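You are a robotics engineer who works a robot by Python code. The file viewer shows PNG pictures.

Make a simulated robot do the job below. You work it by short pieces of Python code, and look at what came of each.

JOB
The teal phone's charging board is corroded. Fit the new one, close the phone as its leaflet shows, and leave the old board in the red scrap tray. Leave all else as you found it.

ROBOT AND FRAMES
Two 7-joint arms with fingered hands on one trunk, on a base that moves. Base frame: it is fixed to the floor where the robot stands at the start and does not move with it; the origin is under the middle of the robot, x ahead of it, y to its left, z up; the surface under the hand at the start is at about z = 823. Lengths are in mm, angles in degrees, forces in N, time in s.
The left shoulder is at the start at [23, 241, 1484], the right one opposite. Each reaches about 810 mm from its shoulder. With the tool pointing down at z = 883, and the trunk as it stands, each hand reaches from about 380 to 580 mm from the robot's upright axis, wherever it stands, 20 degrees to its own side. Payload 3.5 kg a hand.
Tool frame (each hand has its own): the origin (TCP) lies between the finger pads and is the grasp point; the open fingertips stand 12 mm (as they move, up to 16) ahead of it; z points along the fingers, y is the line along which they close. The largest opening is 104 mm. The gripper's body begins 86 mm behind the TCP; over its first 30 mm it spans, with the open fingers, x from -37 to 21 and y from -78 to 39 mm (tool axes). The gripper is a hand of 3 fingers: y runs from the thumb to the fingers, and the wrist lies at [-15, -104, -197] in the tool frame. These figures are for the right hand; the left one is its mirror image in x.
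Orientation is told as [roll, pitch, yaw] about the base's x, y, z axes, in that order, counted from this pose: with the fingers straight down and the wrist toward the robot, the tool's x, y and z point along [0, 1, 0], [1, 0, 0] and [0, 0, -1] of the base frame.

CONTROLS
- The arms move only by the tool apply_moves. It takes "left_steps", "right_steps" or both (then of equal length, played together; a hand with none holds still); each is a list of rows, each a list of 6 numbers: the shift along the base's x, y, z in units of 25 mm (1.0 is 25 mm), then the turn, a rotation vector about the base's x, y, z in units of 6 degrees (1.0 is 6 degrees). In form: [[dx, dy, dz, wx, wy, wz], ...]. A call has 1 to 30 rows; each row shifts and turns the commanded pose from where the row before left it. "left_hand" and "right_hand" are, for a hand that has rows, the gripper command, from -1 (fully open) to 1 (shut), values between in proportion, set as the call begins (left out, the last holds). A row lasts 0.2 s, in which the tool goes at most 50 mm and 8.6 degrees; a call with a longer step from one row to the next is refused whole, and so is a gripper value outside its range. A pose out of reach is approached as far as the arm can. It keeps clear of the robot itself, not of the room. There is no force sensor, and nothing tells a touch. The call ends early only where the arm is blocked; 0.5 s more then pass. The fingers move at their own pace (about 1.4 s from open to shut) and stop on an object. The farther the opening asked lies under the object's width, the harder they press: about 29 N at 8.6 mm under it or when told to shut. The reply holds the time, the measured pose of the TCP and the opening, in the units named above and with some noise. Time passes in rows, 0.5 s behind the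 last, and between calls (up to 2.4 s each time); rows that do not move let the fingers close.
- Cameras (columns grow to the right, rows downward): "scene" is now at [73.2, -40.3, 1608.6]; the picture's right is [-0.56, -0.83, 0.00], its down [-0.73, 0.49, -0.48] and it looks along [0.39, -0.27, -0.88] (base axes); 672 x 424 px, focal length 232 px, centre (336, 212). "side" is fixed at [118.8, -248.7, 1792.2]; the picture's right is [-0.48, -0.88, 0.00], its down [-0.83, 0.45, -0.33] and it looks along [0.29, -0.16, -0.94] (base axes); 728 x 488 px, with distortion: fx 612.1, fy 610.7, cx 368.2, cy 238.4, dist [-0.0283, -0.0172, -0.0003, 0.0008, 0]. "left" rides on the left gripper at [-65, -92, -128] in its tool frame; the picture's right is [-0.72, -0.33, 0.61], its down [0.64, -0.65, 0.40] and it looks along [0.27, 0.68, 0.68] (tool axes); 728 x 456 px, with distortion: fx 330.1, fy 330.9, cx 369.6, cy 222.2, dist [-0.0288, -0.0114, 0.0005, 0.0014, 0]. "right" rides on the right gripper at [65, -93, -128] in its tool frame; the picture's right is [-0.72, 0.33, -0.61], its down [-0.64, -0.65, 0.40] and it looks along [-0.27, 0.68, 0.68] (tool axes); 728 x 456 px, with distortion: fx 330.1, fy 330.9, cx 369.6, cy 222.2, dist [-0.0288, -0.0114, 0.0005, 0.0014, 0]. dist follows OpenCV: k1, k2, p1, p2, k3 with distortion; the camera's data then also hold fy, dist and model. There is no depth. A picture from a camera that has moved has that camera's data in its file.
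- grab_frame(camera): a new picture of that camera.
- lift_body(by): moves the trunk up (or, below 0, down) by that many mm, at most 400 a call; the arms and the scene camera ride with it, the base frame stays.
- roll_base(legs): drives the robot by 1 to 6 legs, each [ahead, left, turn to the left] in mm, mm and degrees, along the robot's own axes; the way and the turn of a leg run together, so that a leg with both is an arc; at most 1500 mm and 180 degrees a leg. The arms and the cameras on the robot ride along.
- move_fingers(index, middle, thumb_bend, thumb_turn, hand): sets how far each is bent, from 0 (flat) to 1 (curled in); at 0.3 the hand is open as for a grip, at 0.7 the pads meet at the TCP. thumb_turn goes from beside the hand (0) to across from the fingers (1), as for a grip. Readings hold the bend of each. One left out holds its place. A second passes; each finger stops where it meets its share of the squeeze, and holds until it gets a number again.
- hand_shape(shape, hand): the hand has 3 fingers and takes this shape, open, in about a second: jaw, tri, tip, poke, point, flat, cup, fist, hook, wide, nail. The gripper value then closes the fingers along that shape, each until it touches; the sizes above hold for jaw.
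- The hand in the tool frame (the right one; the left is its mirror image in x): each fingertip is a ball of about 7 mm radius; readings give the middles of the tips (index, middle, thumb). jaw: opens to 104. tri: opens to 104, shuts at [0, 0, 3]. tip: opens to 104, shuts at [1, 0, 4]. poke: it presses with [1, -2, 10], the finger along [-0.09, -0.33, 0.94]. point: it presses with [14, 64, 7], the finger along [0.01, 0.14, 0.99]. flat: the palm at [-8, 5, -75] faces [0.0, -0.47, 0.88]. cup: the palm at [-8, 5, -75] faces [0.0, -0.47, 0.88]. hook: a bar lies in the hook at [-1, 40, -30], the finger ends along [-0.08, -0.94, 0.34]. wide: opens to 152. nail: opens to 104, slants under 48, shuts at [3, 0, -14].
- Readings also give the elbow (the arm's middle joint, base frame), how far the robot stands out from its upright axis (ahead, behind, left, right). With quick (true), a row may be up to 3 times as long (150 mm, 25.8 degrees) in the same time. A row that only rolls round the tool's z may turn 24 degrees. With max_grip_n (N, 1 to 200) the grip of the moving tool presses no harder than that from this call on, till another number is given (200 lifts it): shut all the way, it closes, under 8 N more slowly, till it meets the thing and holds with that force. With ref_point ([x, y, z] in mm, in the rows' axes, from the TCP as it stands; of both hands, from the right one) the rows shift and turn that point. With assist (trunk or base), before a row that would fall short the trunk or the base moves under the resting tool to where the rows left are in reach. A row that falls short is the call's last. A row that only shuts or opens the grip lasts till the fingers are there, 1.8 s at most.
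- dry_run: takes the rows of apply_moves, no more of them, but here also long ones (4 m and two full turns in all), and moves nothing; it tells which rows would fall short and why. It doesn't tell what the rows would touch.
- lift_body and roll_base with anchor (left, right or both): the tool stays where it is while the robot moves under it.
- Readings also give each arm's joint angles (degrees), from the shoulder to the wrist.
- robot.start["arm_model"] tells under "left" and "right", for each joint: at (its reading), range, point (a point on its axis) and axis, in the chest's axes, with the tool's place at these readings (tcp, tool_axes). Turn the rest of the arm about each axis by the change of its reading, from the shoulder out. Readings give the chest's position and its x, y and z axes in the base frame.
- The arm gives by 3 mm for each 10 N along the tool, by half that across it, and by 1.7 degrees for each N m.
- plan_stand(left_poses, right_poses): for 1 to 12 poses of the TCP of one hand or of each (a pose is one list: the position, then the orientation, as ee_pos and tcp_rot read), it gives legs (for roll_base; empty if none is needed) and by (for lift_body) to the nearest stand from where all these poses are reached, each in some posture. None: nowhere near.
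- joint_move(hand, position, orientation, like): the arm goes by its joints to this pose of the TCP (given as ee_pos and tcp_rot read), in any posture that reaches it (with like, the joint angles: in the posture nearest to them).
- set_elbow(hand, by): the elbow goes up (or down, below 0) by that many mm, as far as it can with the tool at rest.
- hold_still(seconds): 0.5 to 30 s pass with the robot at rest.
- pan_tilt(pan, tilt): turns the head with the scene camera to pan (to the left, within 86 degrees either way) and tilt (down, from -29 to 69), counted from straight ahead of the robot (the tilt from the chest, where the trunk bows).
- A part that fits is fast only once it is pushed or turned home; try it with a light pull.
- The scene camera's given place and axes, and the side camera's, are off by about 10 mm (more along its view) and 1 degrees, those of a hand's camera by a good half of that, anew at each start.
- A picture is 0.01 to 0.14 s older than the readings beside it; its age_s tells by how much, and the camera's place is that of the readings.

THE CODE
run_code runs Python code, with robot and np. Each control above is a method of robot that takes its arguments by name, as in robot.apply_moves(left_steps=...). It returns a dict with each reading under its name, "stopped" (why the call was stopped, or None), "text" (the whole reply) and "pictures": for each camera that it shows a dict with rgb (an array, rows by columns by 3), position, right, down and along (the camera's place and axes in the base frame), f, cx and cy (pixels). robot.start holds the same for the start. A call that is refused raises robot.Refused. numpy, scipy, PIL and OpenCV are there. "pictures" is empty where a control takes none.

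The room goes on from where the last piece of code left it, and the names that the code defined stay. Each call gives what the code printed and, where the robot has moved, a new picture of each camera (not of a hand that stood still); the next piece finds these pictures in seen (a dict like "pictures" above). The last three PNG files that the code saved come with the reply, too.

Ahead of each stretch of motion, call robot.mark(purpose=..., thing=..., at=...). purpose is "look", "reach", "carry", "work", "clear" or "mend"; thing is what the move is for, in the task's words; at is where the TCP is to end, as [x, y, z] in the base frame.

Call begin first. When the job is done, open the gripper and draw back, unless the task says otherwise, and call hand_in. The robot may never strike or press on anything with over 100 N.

Request:
begin()

```text
The code runs in /workdir/runs/start0.
time_s: 0.0
left_ee_pos: [281.4, -42.3, 1005.1]
left_tcp_rot: [-0.1, -0.1, -0.1]
left_width: 103.6
left_shape: jaw
left_bend: [0.3, 0.3, 0.3, 0.97]
left_fingertips: [[-6.0, 58.0, 3.7], [10.3, 59.3, 3.8], [0.4, -59.4, 2.3]]
left_joint angles: [3.1, 1.3, -63.0, 99.9, -29.9, -82.7, 62.7]
left_elbow: [49.3, 221.5, 1186.1]
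right_ee_pos: [381.4, -418.1, 1049.8]
right_tcp_rot: [-0.2, 0.0, 0.1]
right_width: 103.7
right_shape: jaw
right_bend: [0.3, 0.3, 0.3, 0.97]
right_fingertips: [[5.9, 58.4, 2.4], [-11.2, 58.9, 3.9], [-0.4, -58.6, 1.9]]
right_joint angles: [-13.4, 43.6, 4.5, 105.3, 37.8, -53.7, 9.1]
right_elbow: [0.4, -449.3, 1266.1]
trunk travel left (down, up): [-578.0, 176.0]
robot x, y, heading: [0.4, -0.8, -0.2]
stands out: [458.0, 240.0, 305.0, 518.0]
chest position: [2.4, -0.1, 1484.6]
chest axes: [[1.0, 0.0, -0.0078], [0.0, 1.0, 0.0], [0.0078, 0.0, 1.0]]
head pan, tilt: [-34.0, 61.6]
at 0 s; pictures: scene, right, left, side
```

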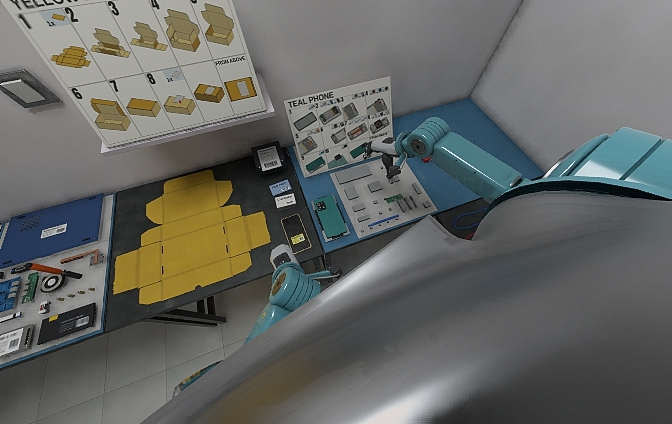

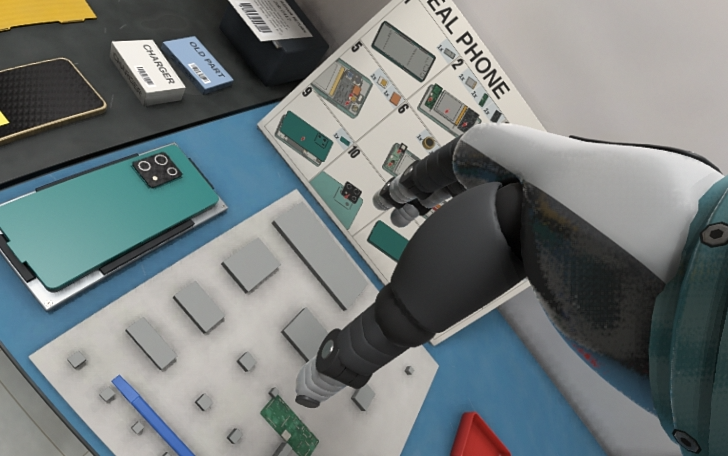

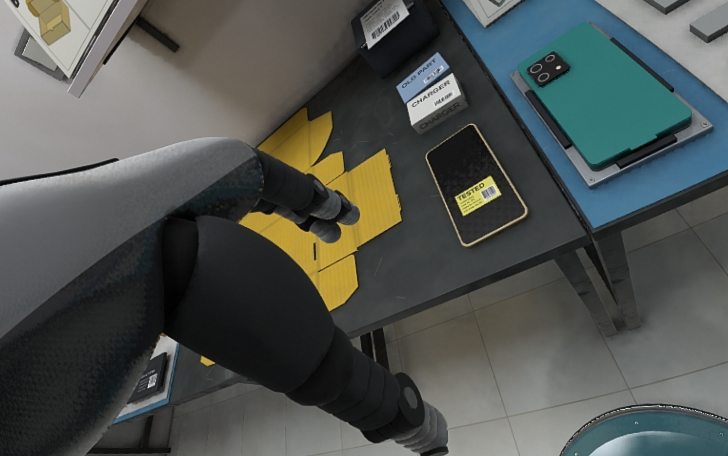

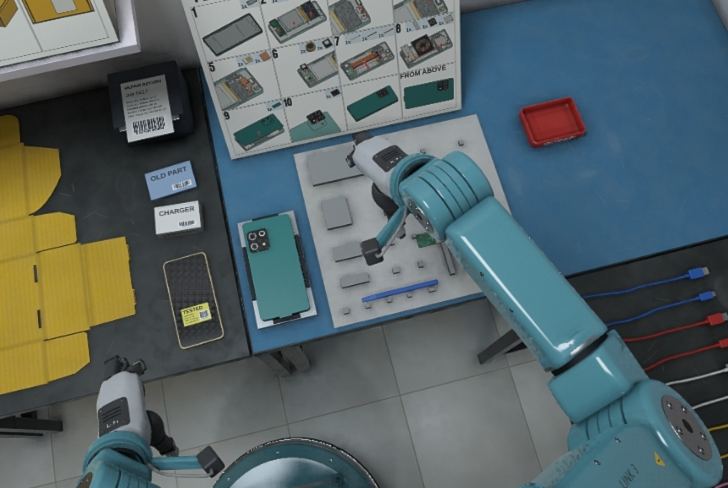

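```python
from PIL import Image
import cv2, json
S=robot.start
print(S.keys())
for k,v in S['pictures'].items():
    print(k,{a:(b if a!='rgb' else b.shape) for a,b in v.items()})
def crop(img,box,s,name):
    im=Image.fromarray(img).crop(box)
    im=im.resize((int(im.width*s),int(im.height*s)),Image.LANCZOS); im.save(name)
P=S['pictures']
crop(P['side']['rgb'],(180,0,480,170),4,'a.png')
crop(P['scene']['rgb'],(270,65,450,255),6,'b.png')
crop(P['right']['rgb'],(240,0,560,300),4,'c.png')
print(S['arm_model'])
```

```text
dict_keys(['stopped', 'text', 'time_s', 'left_ee_pos', 'left_tcp_rot', 'left_width', 'left_shape', 'left_bend', 'left_fingertips', 'left_joint angles', 'left_elbow', 'right_ee_pos', 'right_tcp_rot', 'right_width', 'right_shape', 'right_bend', 'right_fingertips', 'right_joint angles', 'right_elbow', 'trunk travel left (down, up)', 'robot x, y, heading', 'stands out', 'chest position', 'chest axes', 'head pan, tilt', 'pictures', 'arm_model'])
scene {'position': array([  73.2,  -40.3, 1608.6]), 'right': array([-0.5597, -0.8287,  0.    ]), 'down': array([-0.7291,  0.4924, -0.4754]), 'along': array([ 0.3939, -0.2661, -0.8798]), 'f': 232.2, 'cx': 336.0, 'cy': 212.0, 'age_s': 0.044, 'rgb': (424, 672, 3)}
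right {'position': array([ 289. , -355.4, 1179.7]), 'right': array([ 0.3266, -0.7187,  0.6138]), 'down': array([-0.6532, -0.641 , -0.403 ]), 'along': array([ 0.6831, -0.2693, -0.6788]), 'f': 330.1, 'cx': 369.6, 'cy': 222.2, 'fy': 330.9, 'dist': array([-0.0288, -0.0114,  0.0005,  0.0014,  0.    ]), 'model': 'radial', 'age_s': 0.05, 'rgb': (456, 728, 3)}
left {'position': array([ 187.6, -106.6, 1134.4]), 'right': array([-0.3263, -0.7193, -0.6133]), 'down': array([-0.6522,  0.641 , -0.4046]), 'along': array([ 0.6841,  0.268 , -0.6783]), 'f': 330.1, 'cx': 369.6, 'cy': 222.2, 'fy': 330.9, 'dist': array([-0.0288, -0.0114,  0.0005,  0.0014,  0.    ]), 'model': 'radial', 'age_s': 0.036, 'rgb': (456, 728, 3)}
side {'position': array([ 118.8, -248.7, 1792.2]), 'right': array([-0.4802, -0.8772,  0.    ]), 'down': array([-0.8288,  0.4536, -0.3276]), 'along': array([ 0.2874, -0.1573, -0.9448]), 'f': 612.1, 'cx': 368.2, 'cy': 238.4, 'fy': 610.7, 'dist': array([-0.0283, -0.0172, -0.0003,  0.0008,  0.    ]), 'model': 'radial', 'age_s': 0.08, 'rgb': (488, 728, 3)}
{'left': {'at': [3.1, 1.3, -62.98, 99.89, -29.85, -82.71, 62.67], 'range': [[-66.0, 170.0], [-23.0, 147.0], [-147.0, 147.0], [2.0, 144.0], [-164.0, 164.0], [-115.0, 115.0], [-172.0, 172.0]], 'point': [[20.0, 173.5, 0.0], [20.0, 240.5, 0.0], [24.9, 242.6, -90.3], [49.4, 221.8, -301.0], [92.2, 139.5, -313.5], [175.3, -27.3, -280.2], [208.7, -27.3, -323.9]], 'axis': [[0.0, -1.0, 0.0], [0.9985, 0.0, 0.0541], [-0.0541, -0.0227, 0.9983], [-0.889, -0.4543, -0.0585], [-0.4387, 0.8812, -0.1758], [-0.7056, -0.459, -0.5399], [-0.6076, -0.0001, 0.7942]], 'slides': [False, False, False, False, False, False, False], 'tcp': [281.2, -42.4, -476.7], 'tool_axes': [[0.0, 1.0, 0.0001], [1.0, 0.0, 0.0073], [0.0073, 0.0001, -1.0]]}, 'right': {'at':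 [-13.37, 43.57, 4.47, 105.31, 37.79, -53.73, 9.08], 'range': [[-66.0, 170.0], [-23.0, 147.0], [-147.0, 147.0], [2.0, 144.0], [-164.0, 164.0], [-115.0, 115.0], [-172.0, 172.0]], 'point': [[20.0, -173.5, 0.0], [20.0, -240.5, 0.0], [4.8, -302.9, -63.8], [-2.3, -450.0, -217.7], [88.9, -458.2, -237.3], [276.6, -434.0, -234.7], [310.0, -434.1, -278.3]], 'axis': [[0.0, -1.0, 0.0], [-0.9729, 0.0, 0.2312], [-0.1675, -0.6893, -0.7049], [0.0831, -0.7223, 0.6866], [0.9917, 0.1276, 0.0142], [0.1256, -0.9873, 0.0971], [0.6079, -0.0007, -0.794]], 'slides': [False, False, False, False, False, False, False], 'tcp': [382.6, -419.1, -431.1], 'tool_axes': [[-0.0003, 1.0, -0.0012], [1.0, 0.0003, 0.0077], [0.0077, -0.0012, -1.0]]}}
at 0 s; pictures: a.png, b.png, c.png
```

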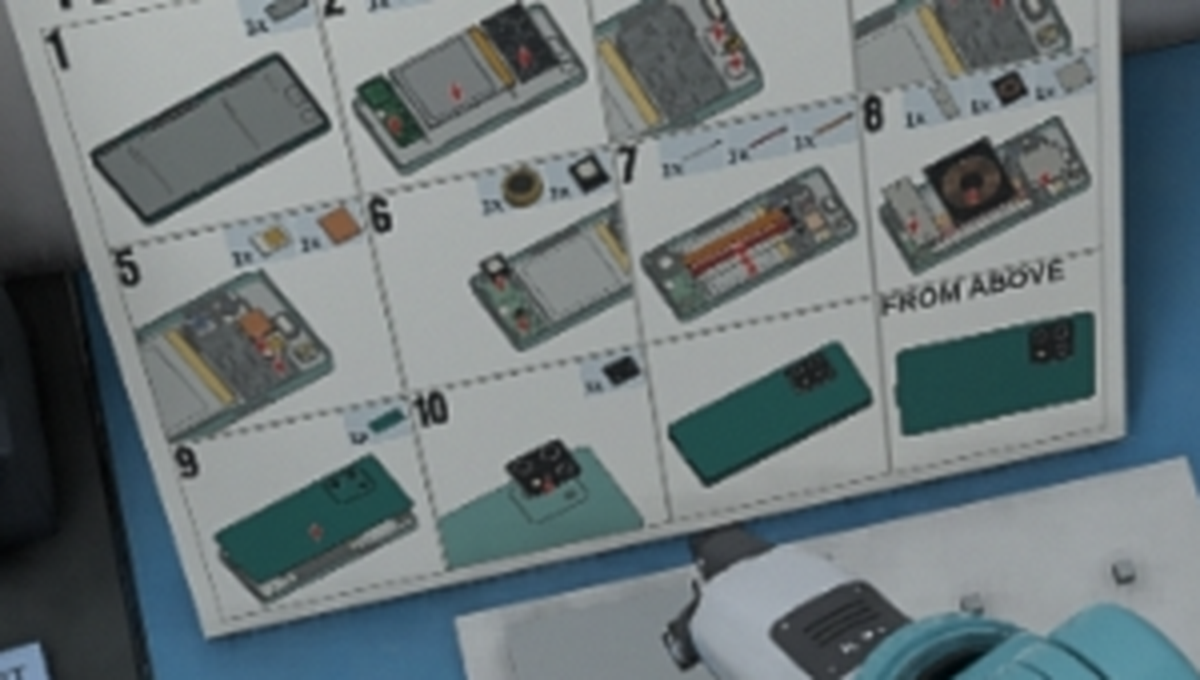

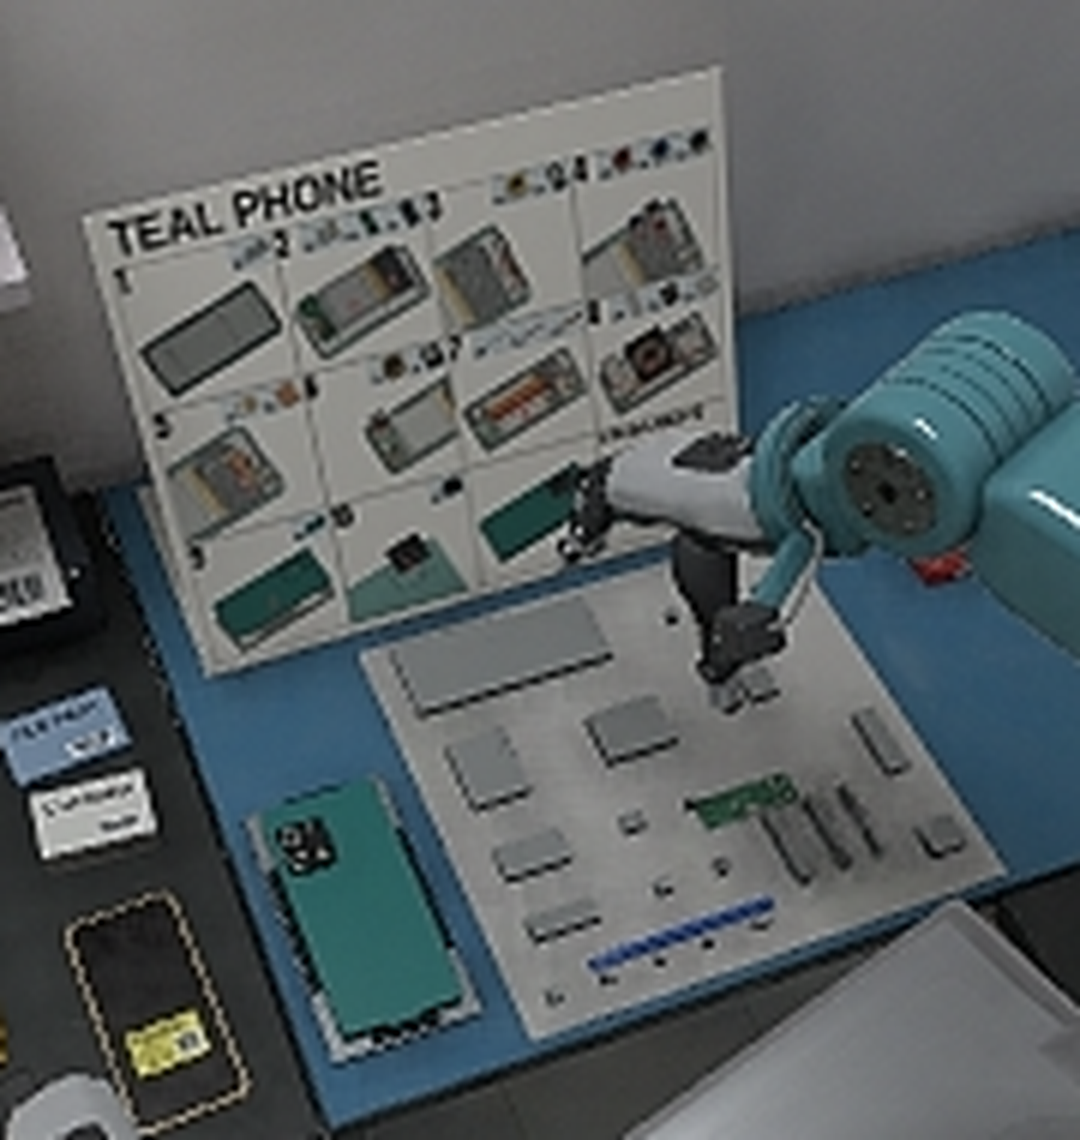

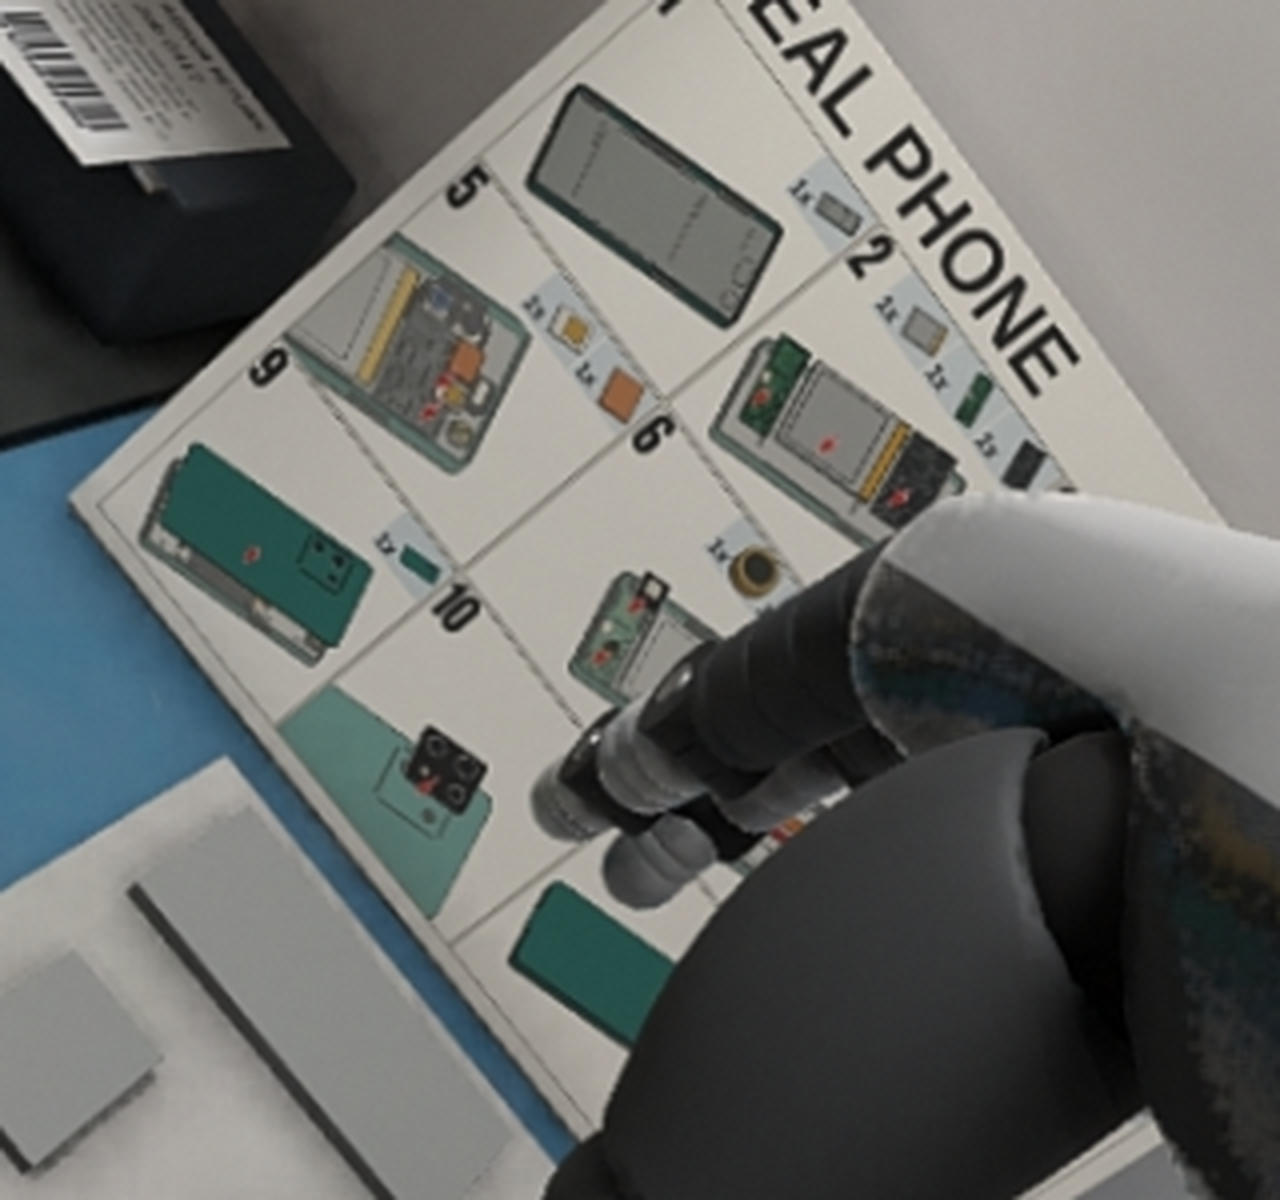

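```python
crop(P['right']['rgb'],(0,130,260,330),5,'a.png')
crop(P['left']['rgb'],(490,0,728,210),5,'b.png')
crop(P['right']['rgb'],(20,180,460,456),3,'c.png')
```

```text
at 0 s; pictures: a.png, b.png, c.png
```

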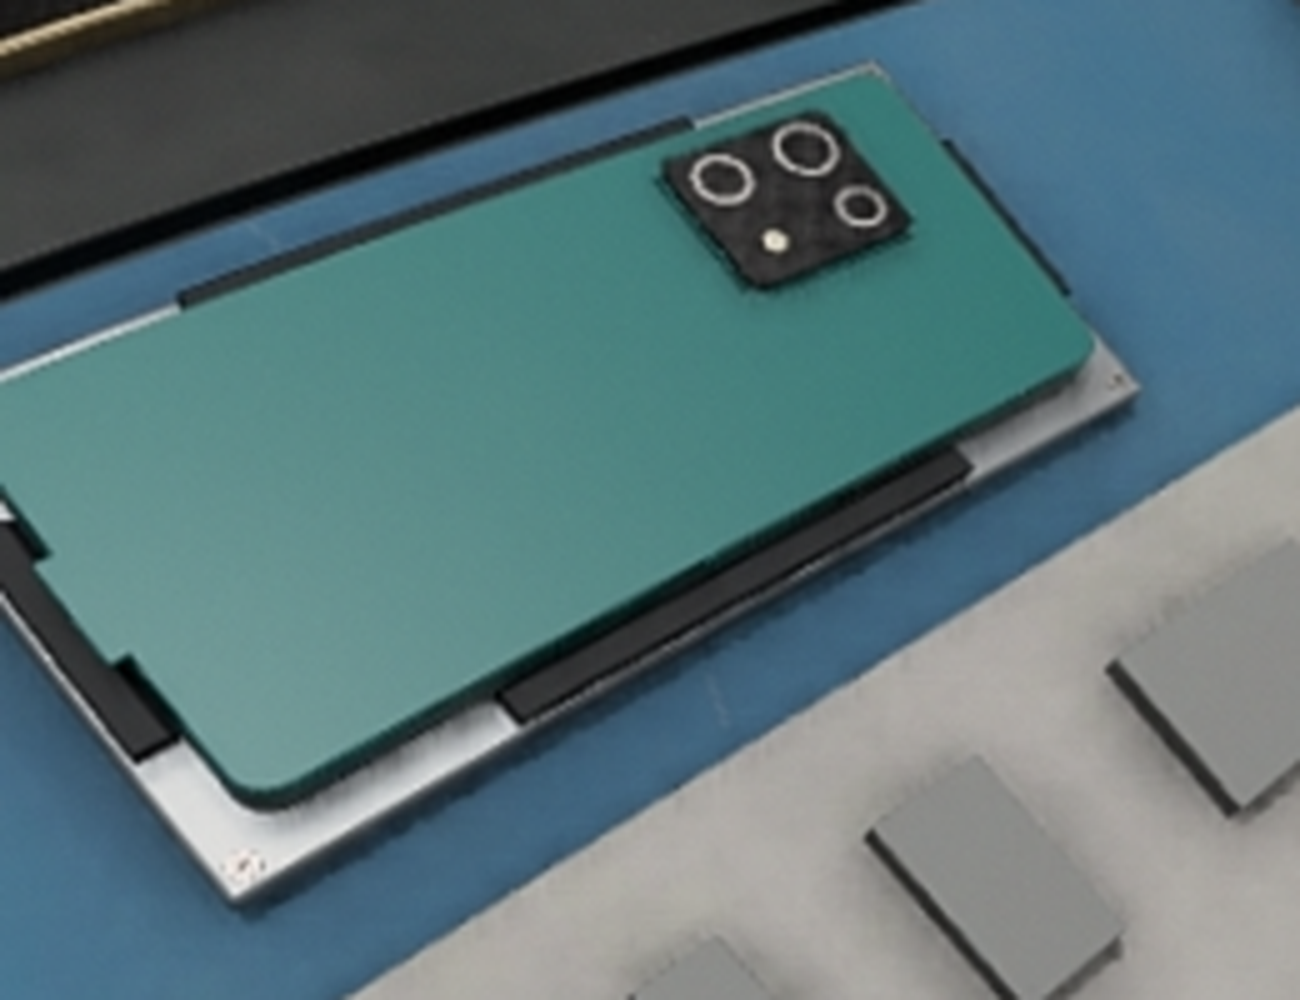

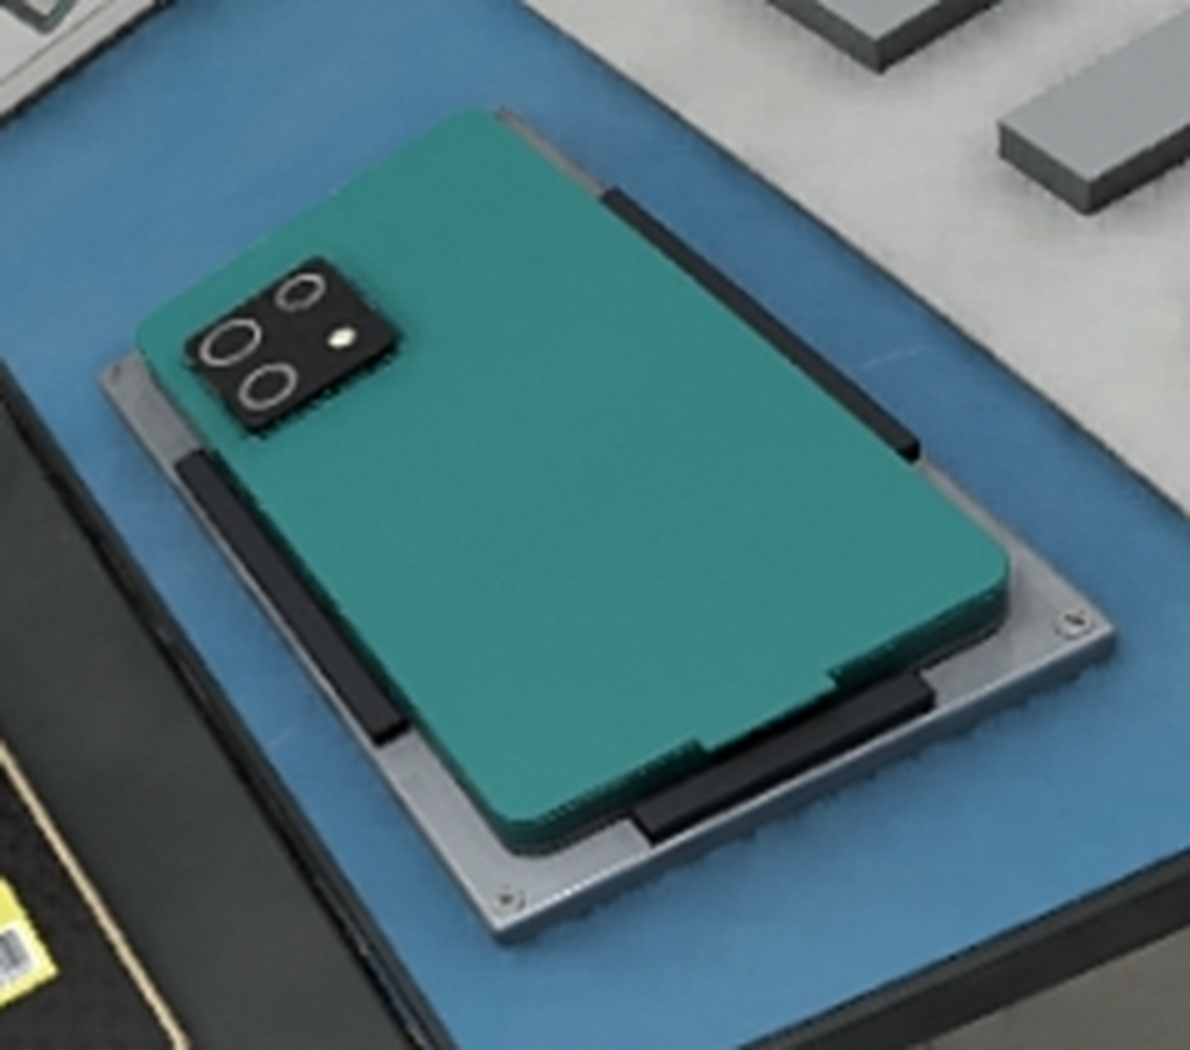

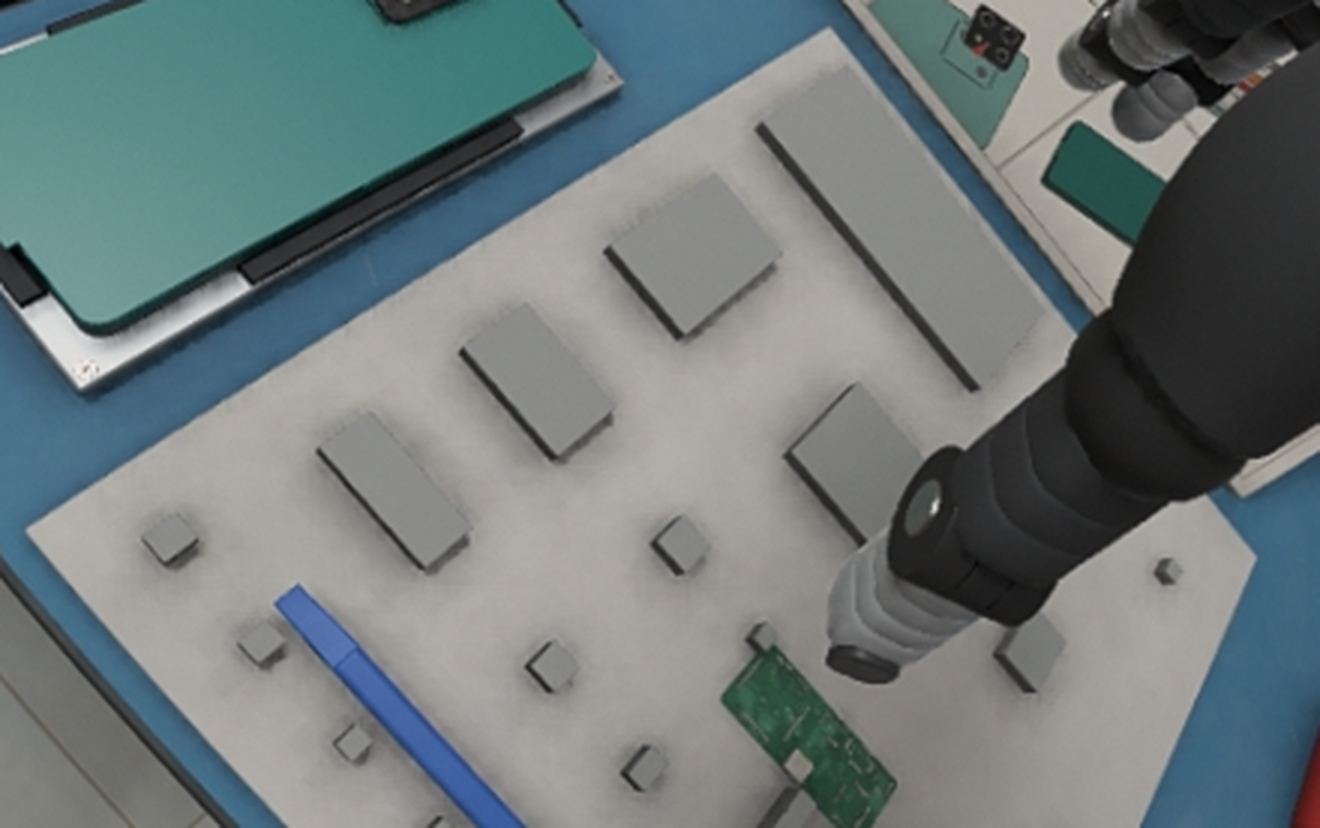

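```python
from scipy.spatial.transform import Rotation as Rot
from scipy.optimize import least_squares
np.set_printoptions(precision=2,suppress=True,linewidth=160)
def Kof(c): return np.array([[c['f'],0,c['cx']],[0,c.get('fy',c['f']),c['cy']],[0,0,1.]])
def Dof(c): return np.array(c.get('dist',np.zeros(5)),float)
def Rof(c):
    R=np.array([c['right'],c['down'],c['along']],float).T
    u,s,vt=np.linalg.svd(R); return u@vt
def ray(c,uv):
    p=cv2.undistortPoints(np.array(uv,float).reshape(-1,1,2),Kof(c),Dof(c)).reshape(-1,2)
    d=np.c_[p,np.ones(len(p))]@Rof(c).T
    return d/np.linalg.norm(d,axis=1)[:,None]
def onz(c,uv,z):
    d=ray(c,uv); o=np.array(c['position'],float)
    r=o+d*((z-o[2])/d[:,2])[:,None]
    return r[0] if np.ndim(uv)==1 else r
def proj(c,X):
    X=np.array(X,float); one=X.ndim==1
    Xc=(X.reshape(-1,3)-c['position'])@Rof(c)
    x=Xc[:,0]/Xc[:,2]; y=Xc[:,1]/Xc[:,2]; k1,k2,p1,p2,k3=Dof(c); r2=x*x+y*y
    r2c=np.minimum(r2,2.5)
    g=1+k1*r2c+k2*r2c**2
    xd=x*g+2*p1*x*y+p2*(r2+2*x*x); yd=y*g+p1*(r2+2*y*y)+2*p2*x*y
    uv=np.c_[c['f']*xd+c['cx'],c.get('fy',c['f'])*yd+c['cy']]
    return uv[0] if one else uv
def tri(obs):
    A=np.zeros((3,3));b=np.zeros(3)
    for c,uv in obs:
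        d=ray(c,uv)[0]; M=np.eye(3)-np.outer(d,d); A+=M; b+=M@c['position']
    X=np.linalg.solve(A,b)
    return X,[np.round(proj(c,X)-uv,1) for c,uv in obs]
r=robot.grab_frame(camera='side')
print(r.keys()); print(r['text'])
def avg(cam,n=8):
    acc=[];cs=[]
    for i in range(n):
        r=robot.grab_frame(camera=cam); c=r['pictures'][cam]; acc.append(c['rgb'].astype(np.float32)); cs.append(c)
    c=dict(cs[-1])
    for k in ['position','right','down','along']: c[k]=np.mean([x[k] for x in cs],0)
    c['rgb']=np.clip(np.mean(acc,0)+.5,0,255).astype(np.uint8); c['fl']=np.mean(acc,0)
    c['sd']=np.std([x['position'] for x in cs],0)
    c['r']=r
    return c
V0={k:avg(k) for k in ['side','scene','left','right']}
for k in V0: print(k,V0[k]['position'],V0[k]['sd'])
crop(V0['side']['rgb'],(220,100,520,350),4,'a.png')
crop(V0['side']['rgb'],(180,0,480,170),4,'b.png')
```

```text
dict_keys(['stopped', 'text', 'taken', 'pictures'])
taken
side [ 118.8 -248.7 1792.2] [0. 0. 0.]
scene [  73.2  -40.3 1608.6] [0. 0. 0.]
left [ 187.6 -106.6 1134.4] [0. 0. 0.]
right [ 289.  -355.4 1179.7] [0. 0. 0.]
at 0 s; pictures: a.png, b.png
```

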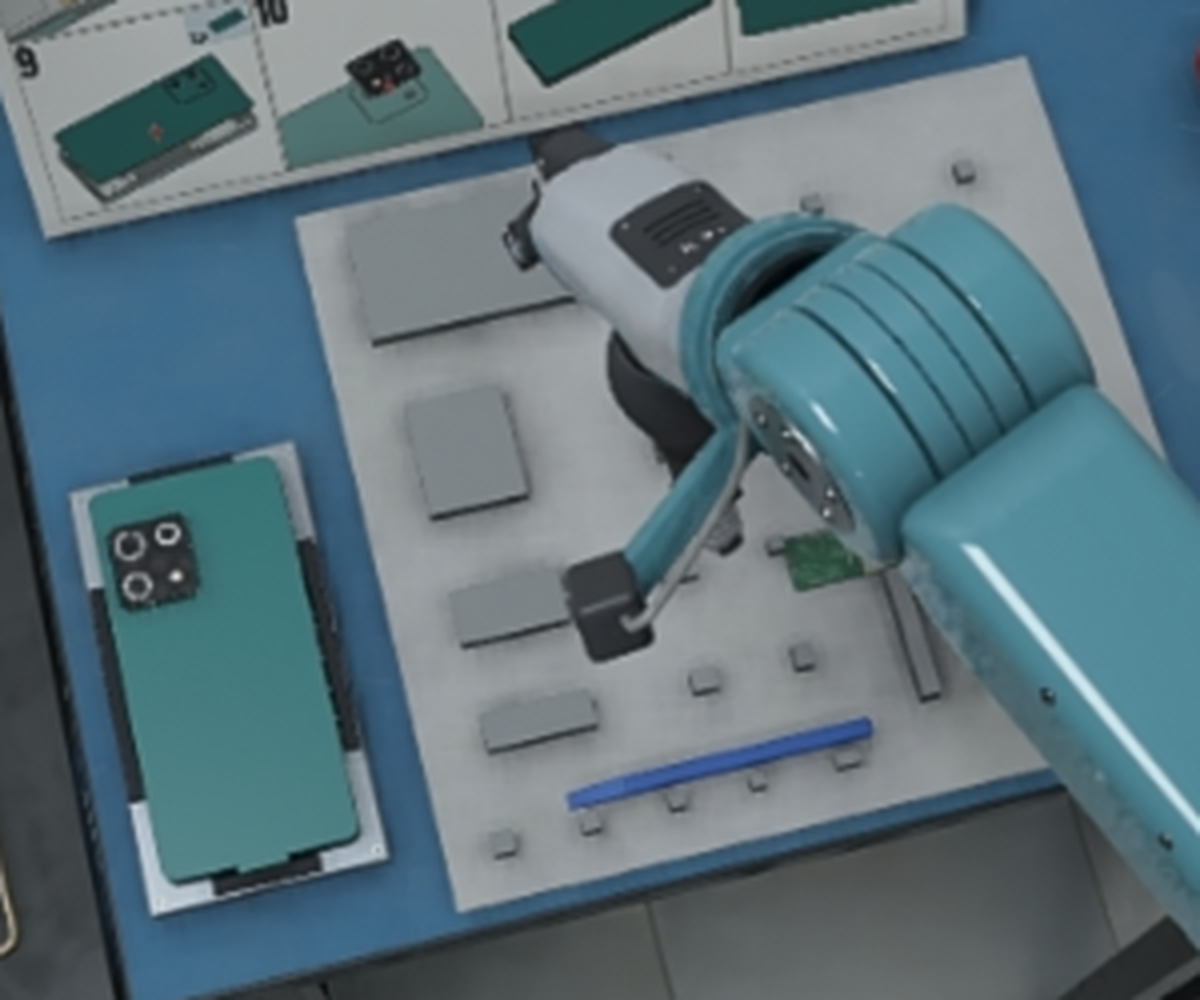

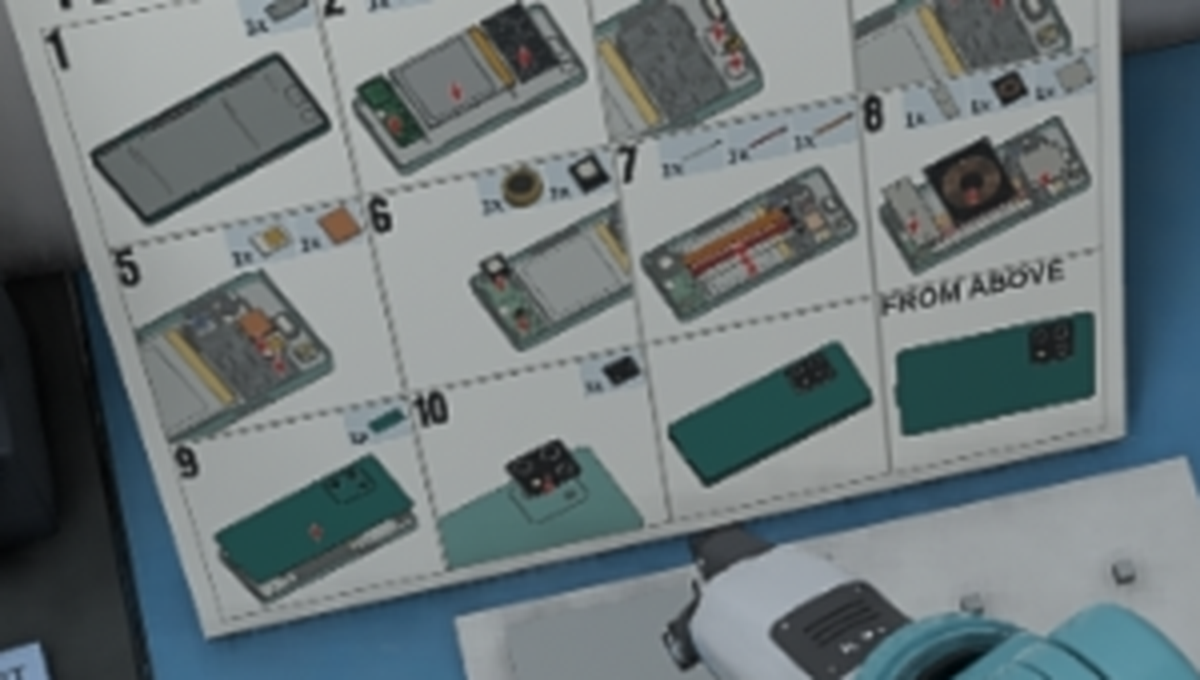

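```python
def U(p,box,s): return np.array([p[0]/s+box[0]-.5,p[1]/s+box[1]-.5])
Rr=lambda p:U(p,(0,130),5); Ll=lambda p:U(p,(490,0),5); Ss=lambda p:U(p,(220,100),4); R3=lambda p:U(p,(20,180),3)
cs,cl,cr,cn=V0['side'],V0['left'],V0['right'],V0['scene']
pts={'plNR':[(cr,Rr((234,900))),(cl,Ll((1114,628))),(cs,Ss((388,857)))],
'plNL':[(cl,Ll((503,930))),(cs,Ss((153,913)))],
'plFL':[(cl,Ll((98,373))),(cs,Ss((68,492))),(cr,Rr((876,62)))],
'plFR':[(cr,Rr((1140,386))),(cs,Ss((293,443)))],
'flash':[(cr,Rr((775,241))),(cl,Ll((342,337))),(cs,Ss((176,576)))],
'lensA':[(cr,Rr((805,148))),(cl,Ll((231,341))),(cs,Ss((130,545)))],
'tabR':[(cr,Rr((113,663))),(cl,Ll((836,686))),(cs,Ss((291,866)))],
'tabL':[(cr,Rr((33,566))),(cl,Ll((706,750))),(cs,Ss((238,879)))],
'matNL':[(cr,R3((27,529))),(cs,Ss((458,912)))],
'matFL':[(cr,R3((829,28))),(cs,Ss((296,218)))],
'matFR':[(cr,R3((1256,557))),(cs,Ss((1026,57)))],
'toolL':[(cr,R3((287,594))),(cs,Ss((569,800)))],
'boardNL':[(cr,R3((722,697))),(cs,Ss((797,591)))],
'rest1':[(cr,R3((607,249))),(cs,Ss((431,516)))],
}
for k,o in pts.items(): print(k,*tri(o))
for n,p in [('tray',(553,122)),('tableNL',(251,353)),('edge',(560,280)),('leafL',(231,159)),('leafR',(461,109))]: print(n,onz(cs,p,823))
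```

```text
plNR [ 329.03 -281.23  831.29] [array([-2.4, -1.2]), array([-15.6,  -3.3]), array([6.2, 3.5])]
plNL [ 357.4  -188.45  820.93] [array([-12.4,  -2. ]), array([5.8, 2.9])]
plFL [ 536.49 -234.93  824.7 ] [array([-6.7,  2.5]), array([5.8, 2.3]), array([ 2.7, -2.3])]
plFR [ 538.2  -324.43  777.53] [array([0.7, 0. ]), array([-0.2,  0.4])]
flash [ 472.93 -258.58  844.16] [array([ 1.8, -2.1]), array([-8.8,  1.7]), array([5.9, 2.6])]
lensA [ 494.67 -247.53  843.59] [array([ 2.3, -2. ]), array([-7.9,  2. ]), array([5.7, 2.5])]
tabR [ 344.19 -245.84  841.39] [array([-2.4, -0.3]), array([-13.5,  -1.6]), array([5.6, 2.2])]
tabL [ 349.49 -226.13  840.4 ] [array([-1.9, -1.5]), array([-12.9,  -0.8]), array([6.3, 2.1])]
matNL [ 302.59 -293.35  823.92] [array([ 0.6, -8.1]), array([3.4, 1.4])]
matFL [ 638.35 -376.9   778.41] [array([-0.6, -0.3]), array([ 0.4, -0.4])]
matFR [ 524.29 -697.25  822.99] [array([ 0.2, -3.9]), array([2.4, 1.9])]
toolL [ 317.47 -352.21  849.43] [array([-1.9, -7.3]), array([3.5, 0.5])]
boardNL [ 339.88 -458.55  894.22] [array([ 2.5, -1.5]), array([-0.1,  1.3])]
rest1 [ 493.45 -367.06  731.39] [array([ 1.4, -0.2]), array([-0.3,  0.9])]
tray [ 448.89 -808.64  823.  ]
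tableNL [ 334.16 -155.78  823.  ]
edge [ 198.91 -651.36  823.  ]
leafL [ 659.47 -269.43  823.  ]
leafR [ 551.06 -676.93  823.  ]
at 0 s; pictures: none, as the robot has not moved
```

```python
import time
Nn=lambda p:U(p,(270,65),6)
pts['plNR'].append((cn,Nn((483,1017)))); pts['plNL'].append((cn,Nn((336,1064)))); pts['plFL'].append((cn,Nn((243,817))))
pts['matNL'].append((cn,Nn((531,1038)))); pts['matFL'].append((cn,Nn((359,654))))
pts['boardNL'].append((cn,Nn((710,828)))); pts['rest1'].append((cn,Nn((477,808)))); pts['toolL'].append((cn,Nn((589,966))))
S4=lambda p:U(p,(180,0),4); R4=lambda p:U(p,(240,0),4)
pts['leafL']=[(cs,S4((206,637))),(cr,R4((69,497))),(cn,Nn((208,676)))]
pts['charger']=[(cs,(155,233)),(cr,(146,92)),(cl,(414,125))]
pts.pop('charger')
cams=[cs,cn,cl,cr]
def adj(c,p):
    d=dict(c); R=Rot.from_rotvec(np.radians(p[3:6])).as_matrix()@Rof(c)
    d['position']=c['position']+p[:3]; d['right'],d['down'],d['along']=R.T; return d
names=list(pts)
X0=np.array([tri(pts[k])[0] for k in names])
def res(x):
    cc=[adj(c,x[6*i:6*i+6]) for i,c in enumerate(cams)]; X=x[24:].reshape(-1,3); r=[]
    for j,k in enumerate(names):
        for c,uv in pts[k]:
            i=[id(a) for a in cams].index(id(c)); r+=list((proj(cc[i],X[j])-uv)/0.5)
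    for i,s in enumerate([1,1,.55,.55]): r+=list(x[6*i:6*i+3]/(8*s))+list(x[6*i+3:6*i+6]/(0.8*s))
    pl=[X[names.index(k)][2] for k in ['plNR','plNL','plFL','plFR']]; r+=list((pl-np.mean(pl))/.5)
    pl=[X[names.index(k)][2] for k in ['matNL','matFL','matFR']]; r+=list((pl-np.mean(pl))/.5); r.append((np.mean(pl)-824)/4)
    return np.array(r)
sol=least_squares(res,np.r_[np.zeros(24),X0.ravel()])
print(sol.cost); print(sol.x[:24].reshape(4,6))
for k,X in zip(names,sol.x[24:].reshape(-1,3)): print(k,X)
C0=[adj(c,sol.x[6*i:6*i+6]) for i,c in enumerate(cams)]
```

```text
20.779533098183116
[[ 2.38 -1.91  1.27 -0.22  1.    0.13]
 [ 1.04 -2.87  4.24 -0.27 -0.14 -0.63]
 [ 5.94  0.65 -5.45  0.26  0.09  0.32]
 [-6.98  0.79  3.2   0.12 -0.15  0.08]]
plNR [ 323.94 -280.13  827.76]
plNL [ 347.96 -187.58  827.57]
plFL [ 526.43 -233.16  827.87]
plFR [ 502.39 -325.65  827.8 ]
flash [ 465.27 -256.59  845.18]
lensA [ 486.03 -245.51  845.63]
tabR [ 338.98 -244.44  840.9 ]
tabL [ 343.61 -225.11  841.33]
matNL [ 292.14 -295.11  824.53]
matFL [ 596.58 -373.6   824.42]
matFR [ 514.06 -697.92  824.49]
toolL [ 310.17 -355.12  828.06]
boardNL [ 343.63 -479.44  830.64]
rest1 [ 443.65 -361.89  829.4 ]
leafL [ 639.65 -273.87  825.85]
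at 0 s; pictures: none, as the robot has not moved
```

```python
TH=-14.35
def Rz(a): return Rot.from_euler('z',a,degrees=True).as_matrix()
RT=Rz(TH)
def W(p): return np.array(p,float)@RT.T      # bench->base
def B(p): return np.array(p,float)@RT        # base->bench
from PIL import ImageDraw
def ortho(c,u0,u1,v0,v1,z,s,name=None,grid=10,gain=1.0,img=None):
    # picture: up=+u, left=+v
    nu=int((u1-u0)*s); nv=int((v1-v0)*s)
    uu=u1-(np.arange(nu)+.5)/s; vv=v1-(np.arange(nv)+.5)/s
    Vv,Uu=np.meshgrid(vv,uu)
    X=W(np.stack([Uu,Vv,np.full_like(Uu,z)],-1).reshape(-1,3))
    uv=proj(c,X).reshape(nu,nv,2).astype(np.float32)
    src=c.get('fl',c['rgb']).astype(np.float32) if img is None else img
    o=cv2.remap(src,uv[...,0],uv[...,1],cv2.INTER_LANCZOS4)
    o=np.clip(255*(np.clip(o,0,255)/255)**(1/gain),0,255).astype(np.uint8)
    im=Image.fromarray(o)
    if grid:
        d=ImageDraw.Draw(im)
        for u in np.arange(np.ceil(u0/grid)*grid,u1,grid):
            y=(u1-u)*s; d.line([(0,y),(8,y)],fill=(255,255,0)); d.text((10,y-5),'%g'%u,fill=(255,255,0))
            for v in np.arange(np.ceil(v0/grid)*grid,v1,grid):
                x=(v1-v)*s; d.line([(x-1,y),(x+1,y)],fill=(255,0,255)); d.line([(x,y-1),(x,y+1)],fill=(255,0,255))
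        for v in np.arange(np.ceil(v0/grid)*grid,v1,grid):
            x=(v1-v)*s; d.line([(x,0),(x,8)],fill=(255,255,0)); d.text((x-10,10),'%g'%v,fill=(255,255,0))
    if name: im.save(name)
    return im
ortho(C0[0],340,720,-720,-60,830,2,'a.png',20)
ortho(C0[1],340,720,-720,-60,830,2,'b.png',20)
ortho(C0[3],340,720,-720,-60,830,2,'c.png',20)
for k,X in zip(names,sol.x[24:].reshape(-1,3)): print(k,B(X))
```

```text
plNR [ 383.27 -191.1   827.76]
plNL [383.59 -95.48 827.57]
plFL [567.79 -95.42 827.87]
plFR [ 567.43 -190.98  827.8 ]
flash [ 514.34 -133.27  845.18]
lensA [ 531.72 -117.39  845.63]
tabR [ 388.99 -152.8   840.9 ]
tabL [ 388.68 -132.93  841.33]
matNL [ 356.17 -213.49  824.53]
matFL [ 670.56 -214.08  824.42]
matFR [ 671.   -548.74  824.49]
toolL [ 388.51 -267.17  828.06]
boardNL [ 451.74 -379.32  830.64]
rest1 [ 519.5  -240.64  829.4 ]
leafL [ 687.57 -106.79  825.85]
at 0 s; pictures: a.png, b.png, c.png
```

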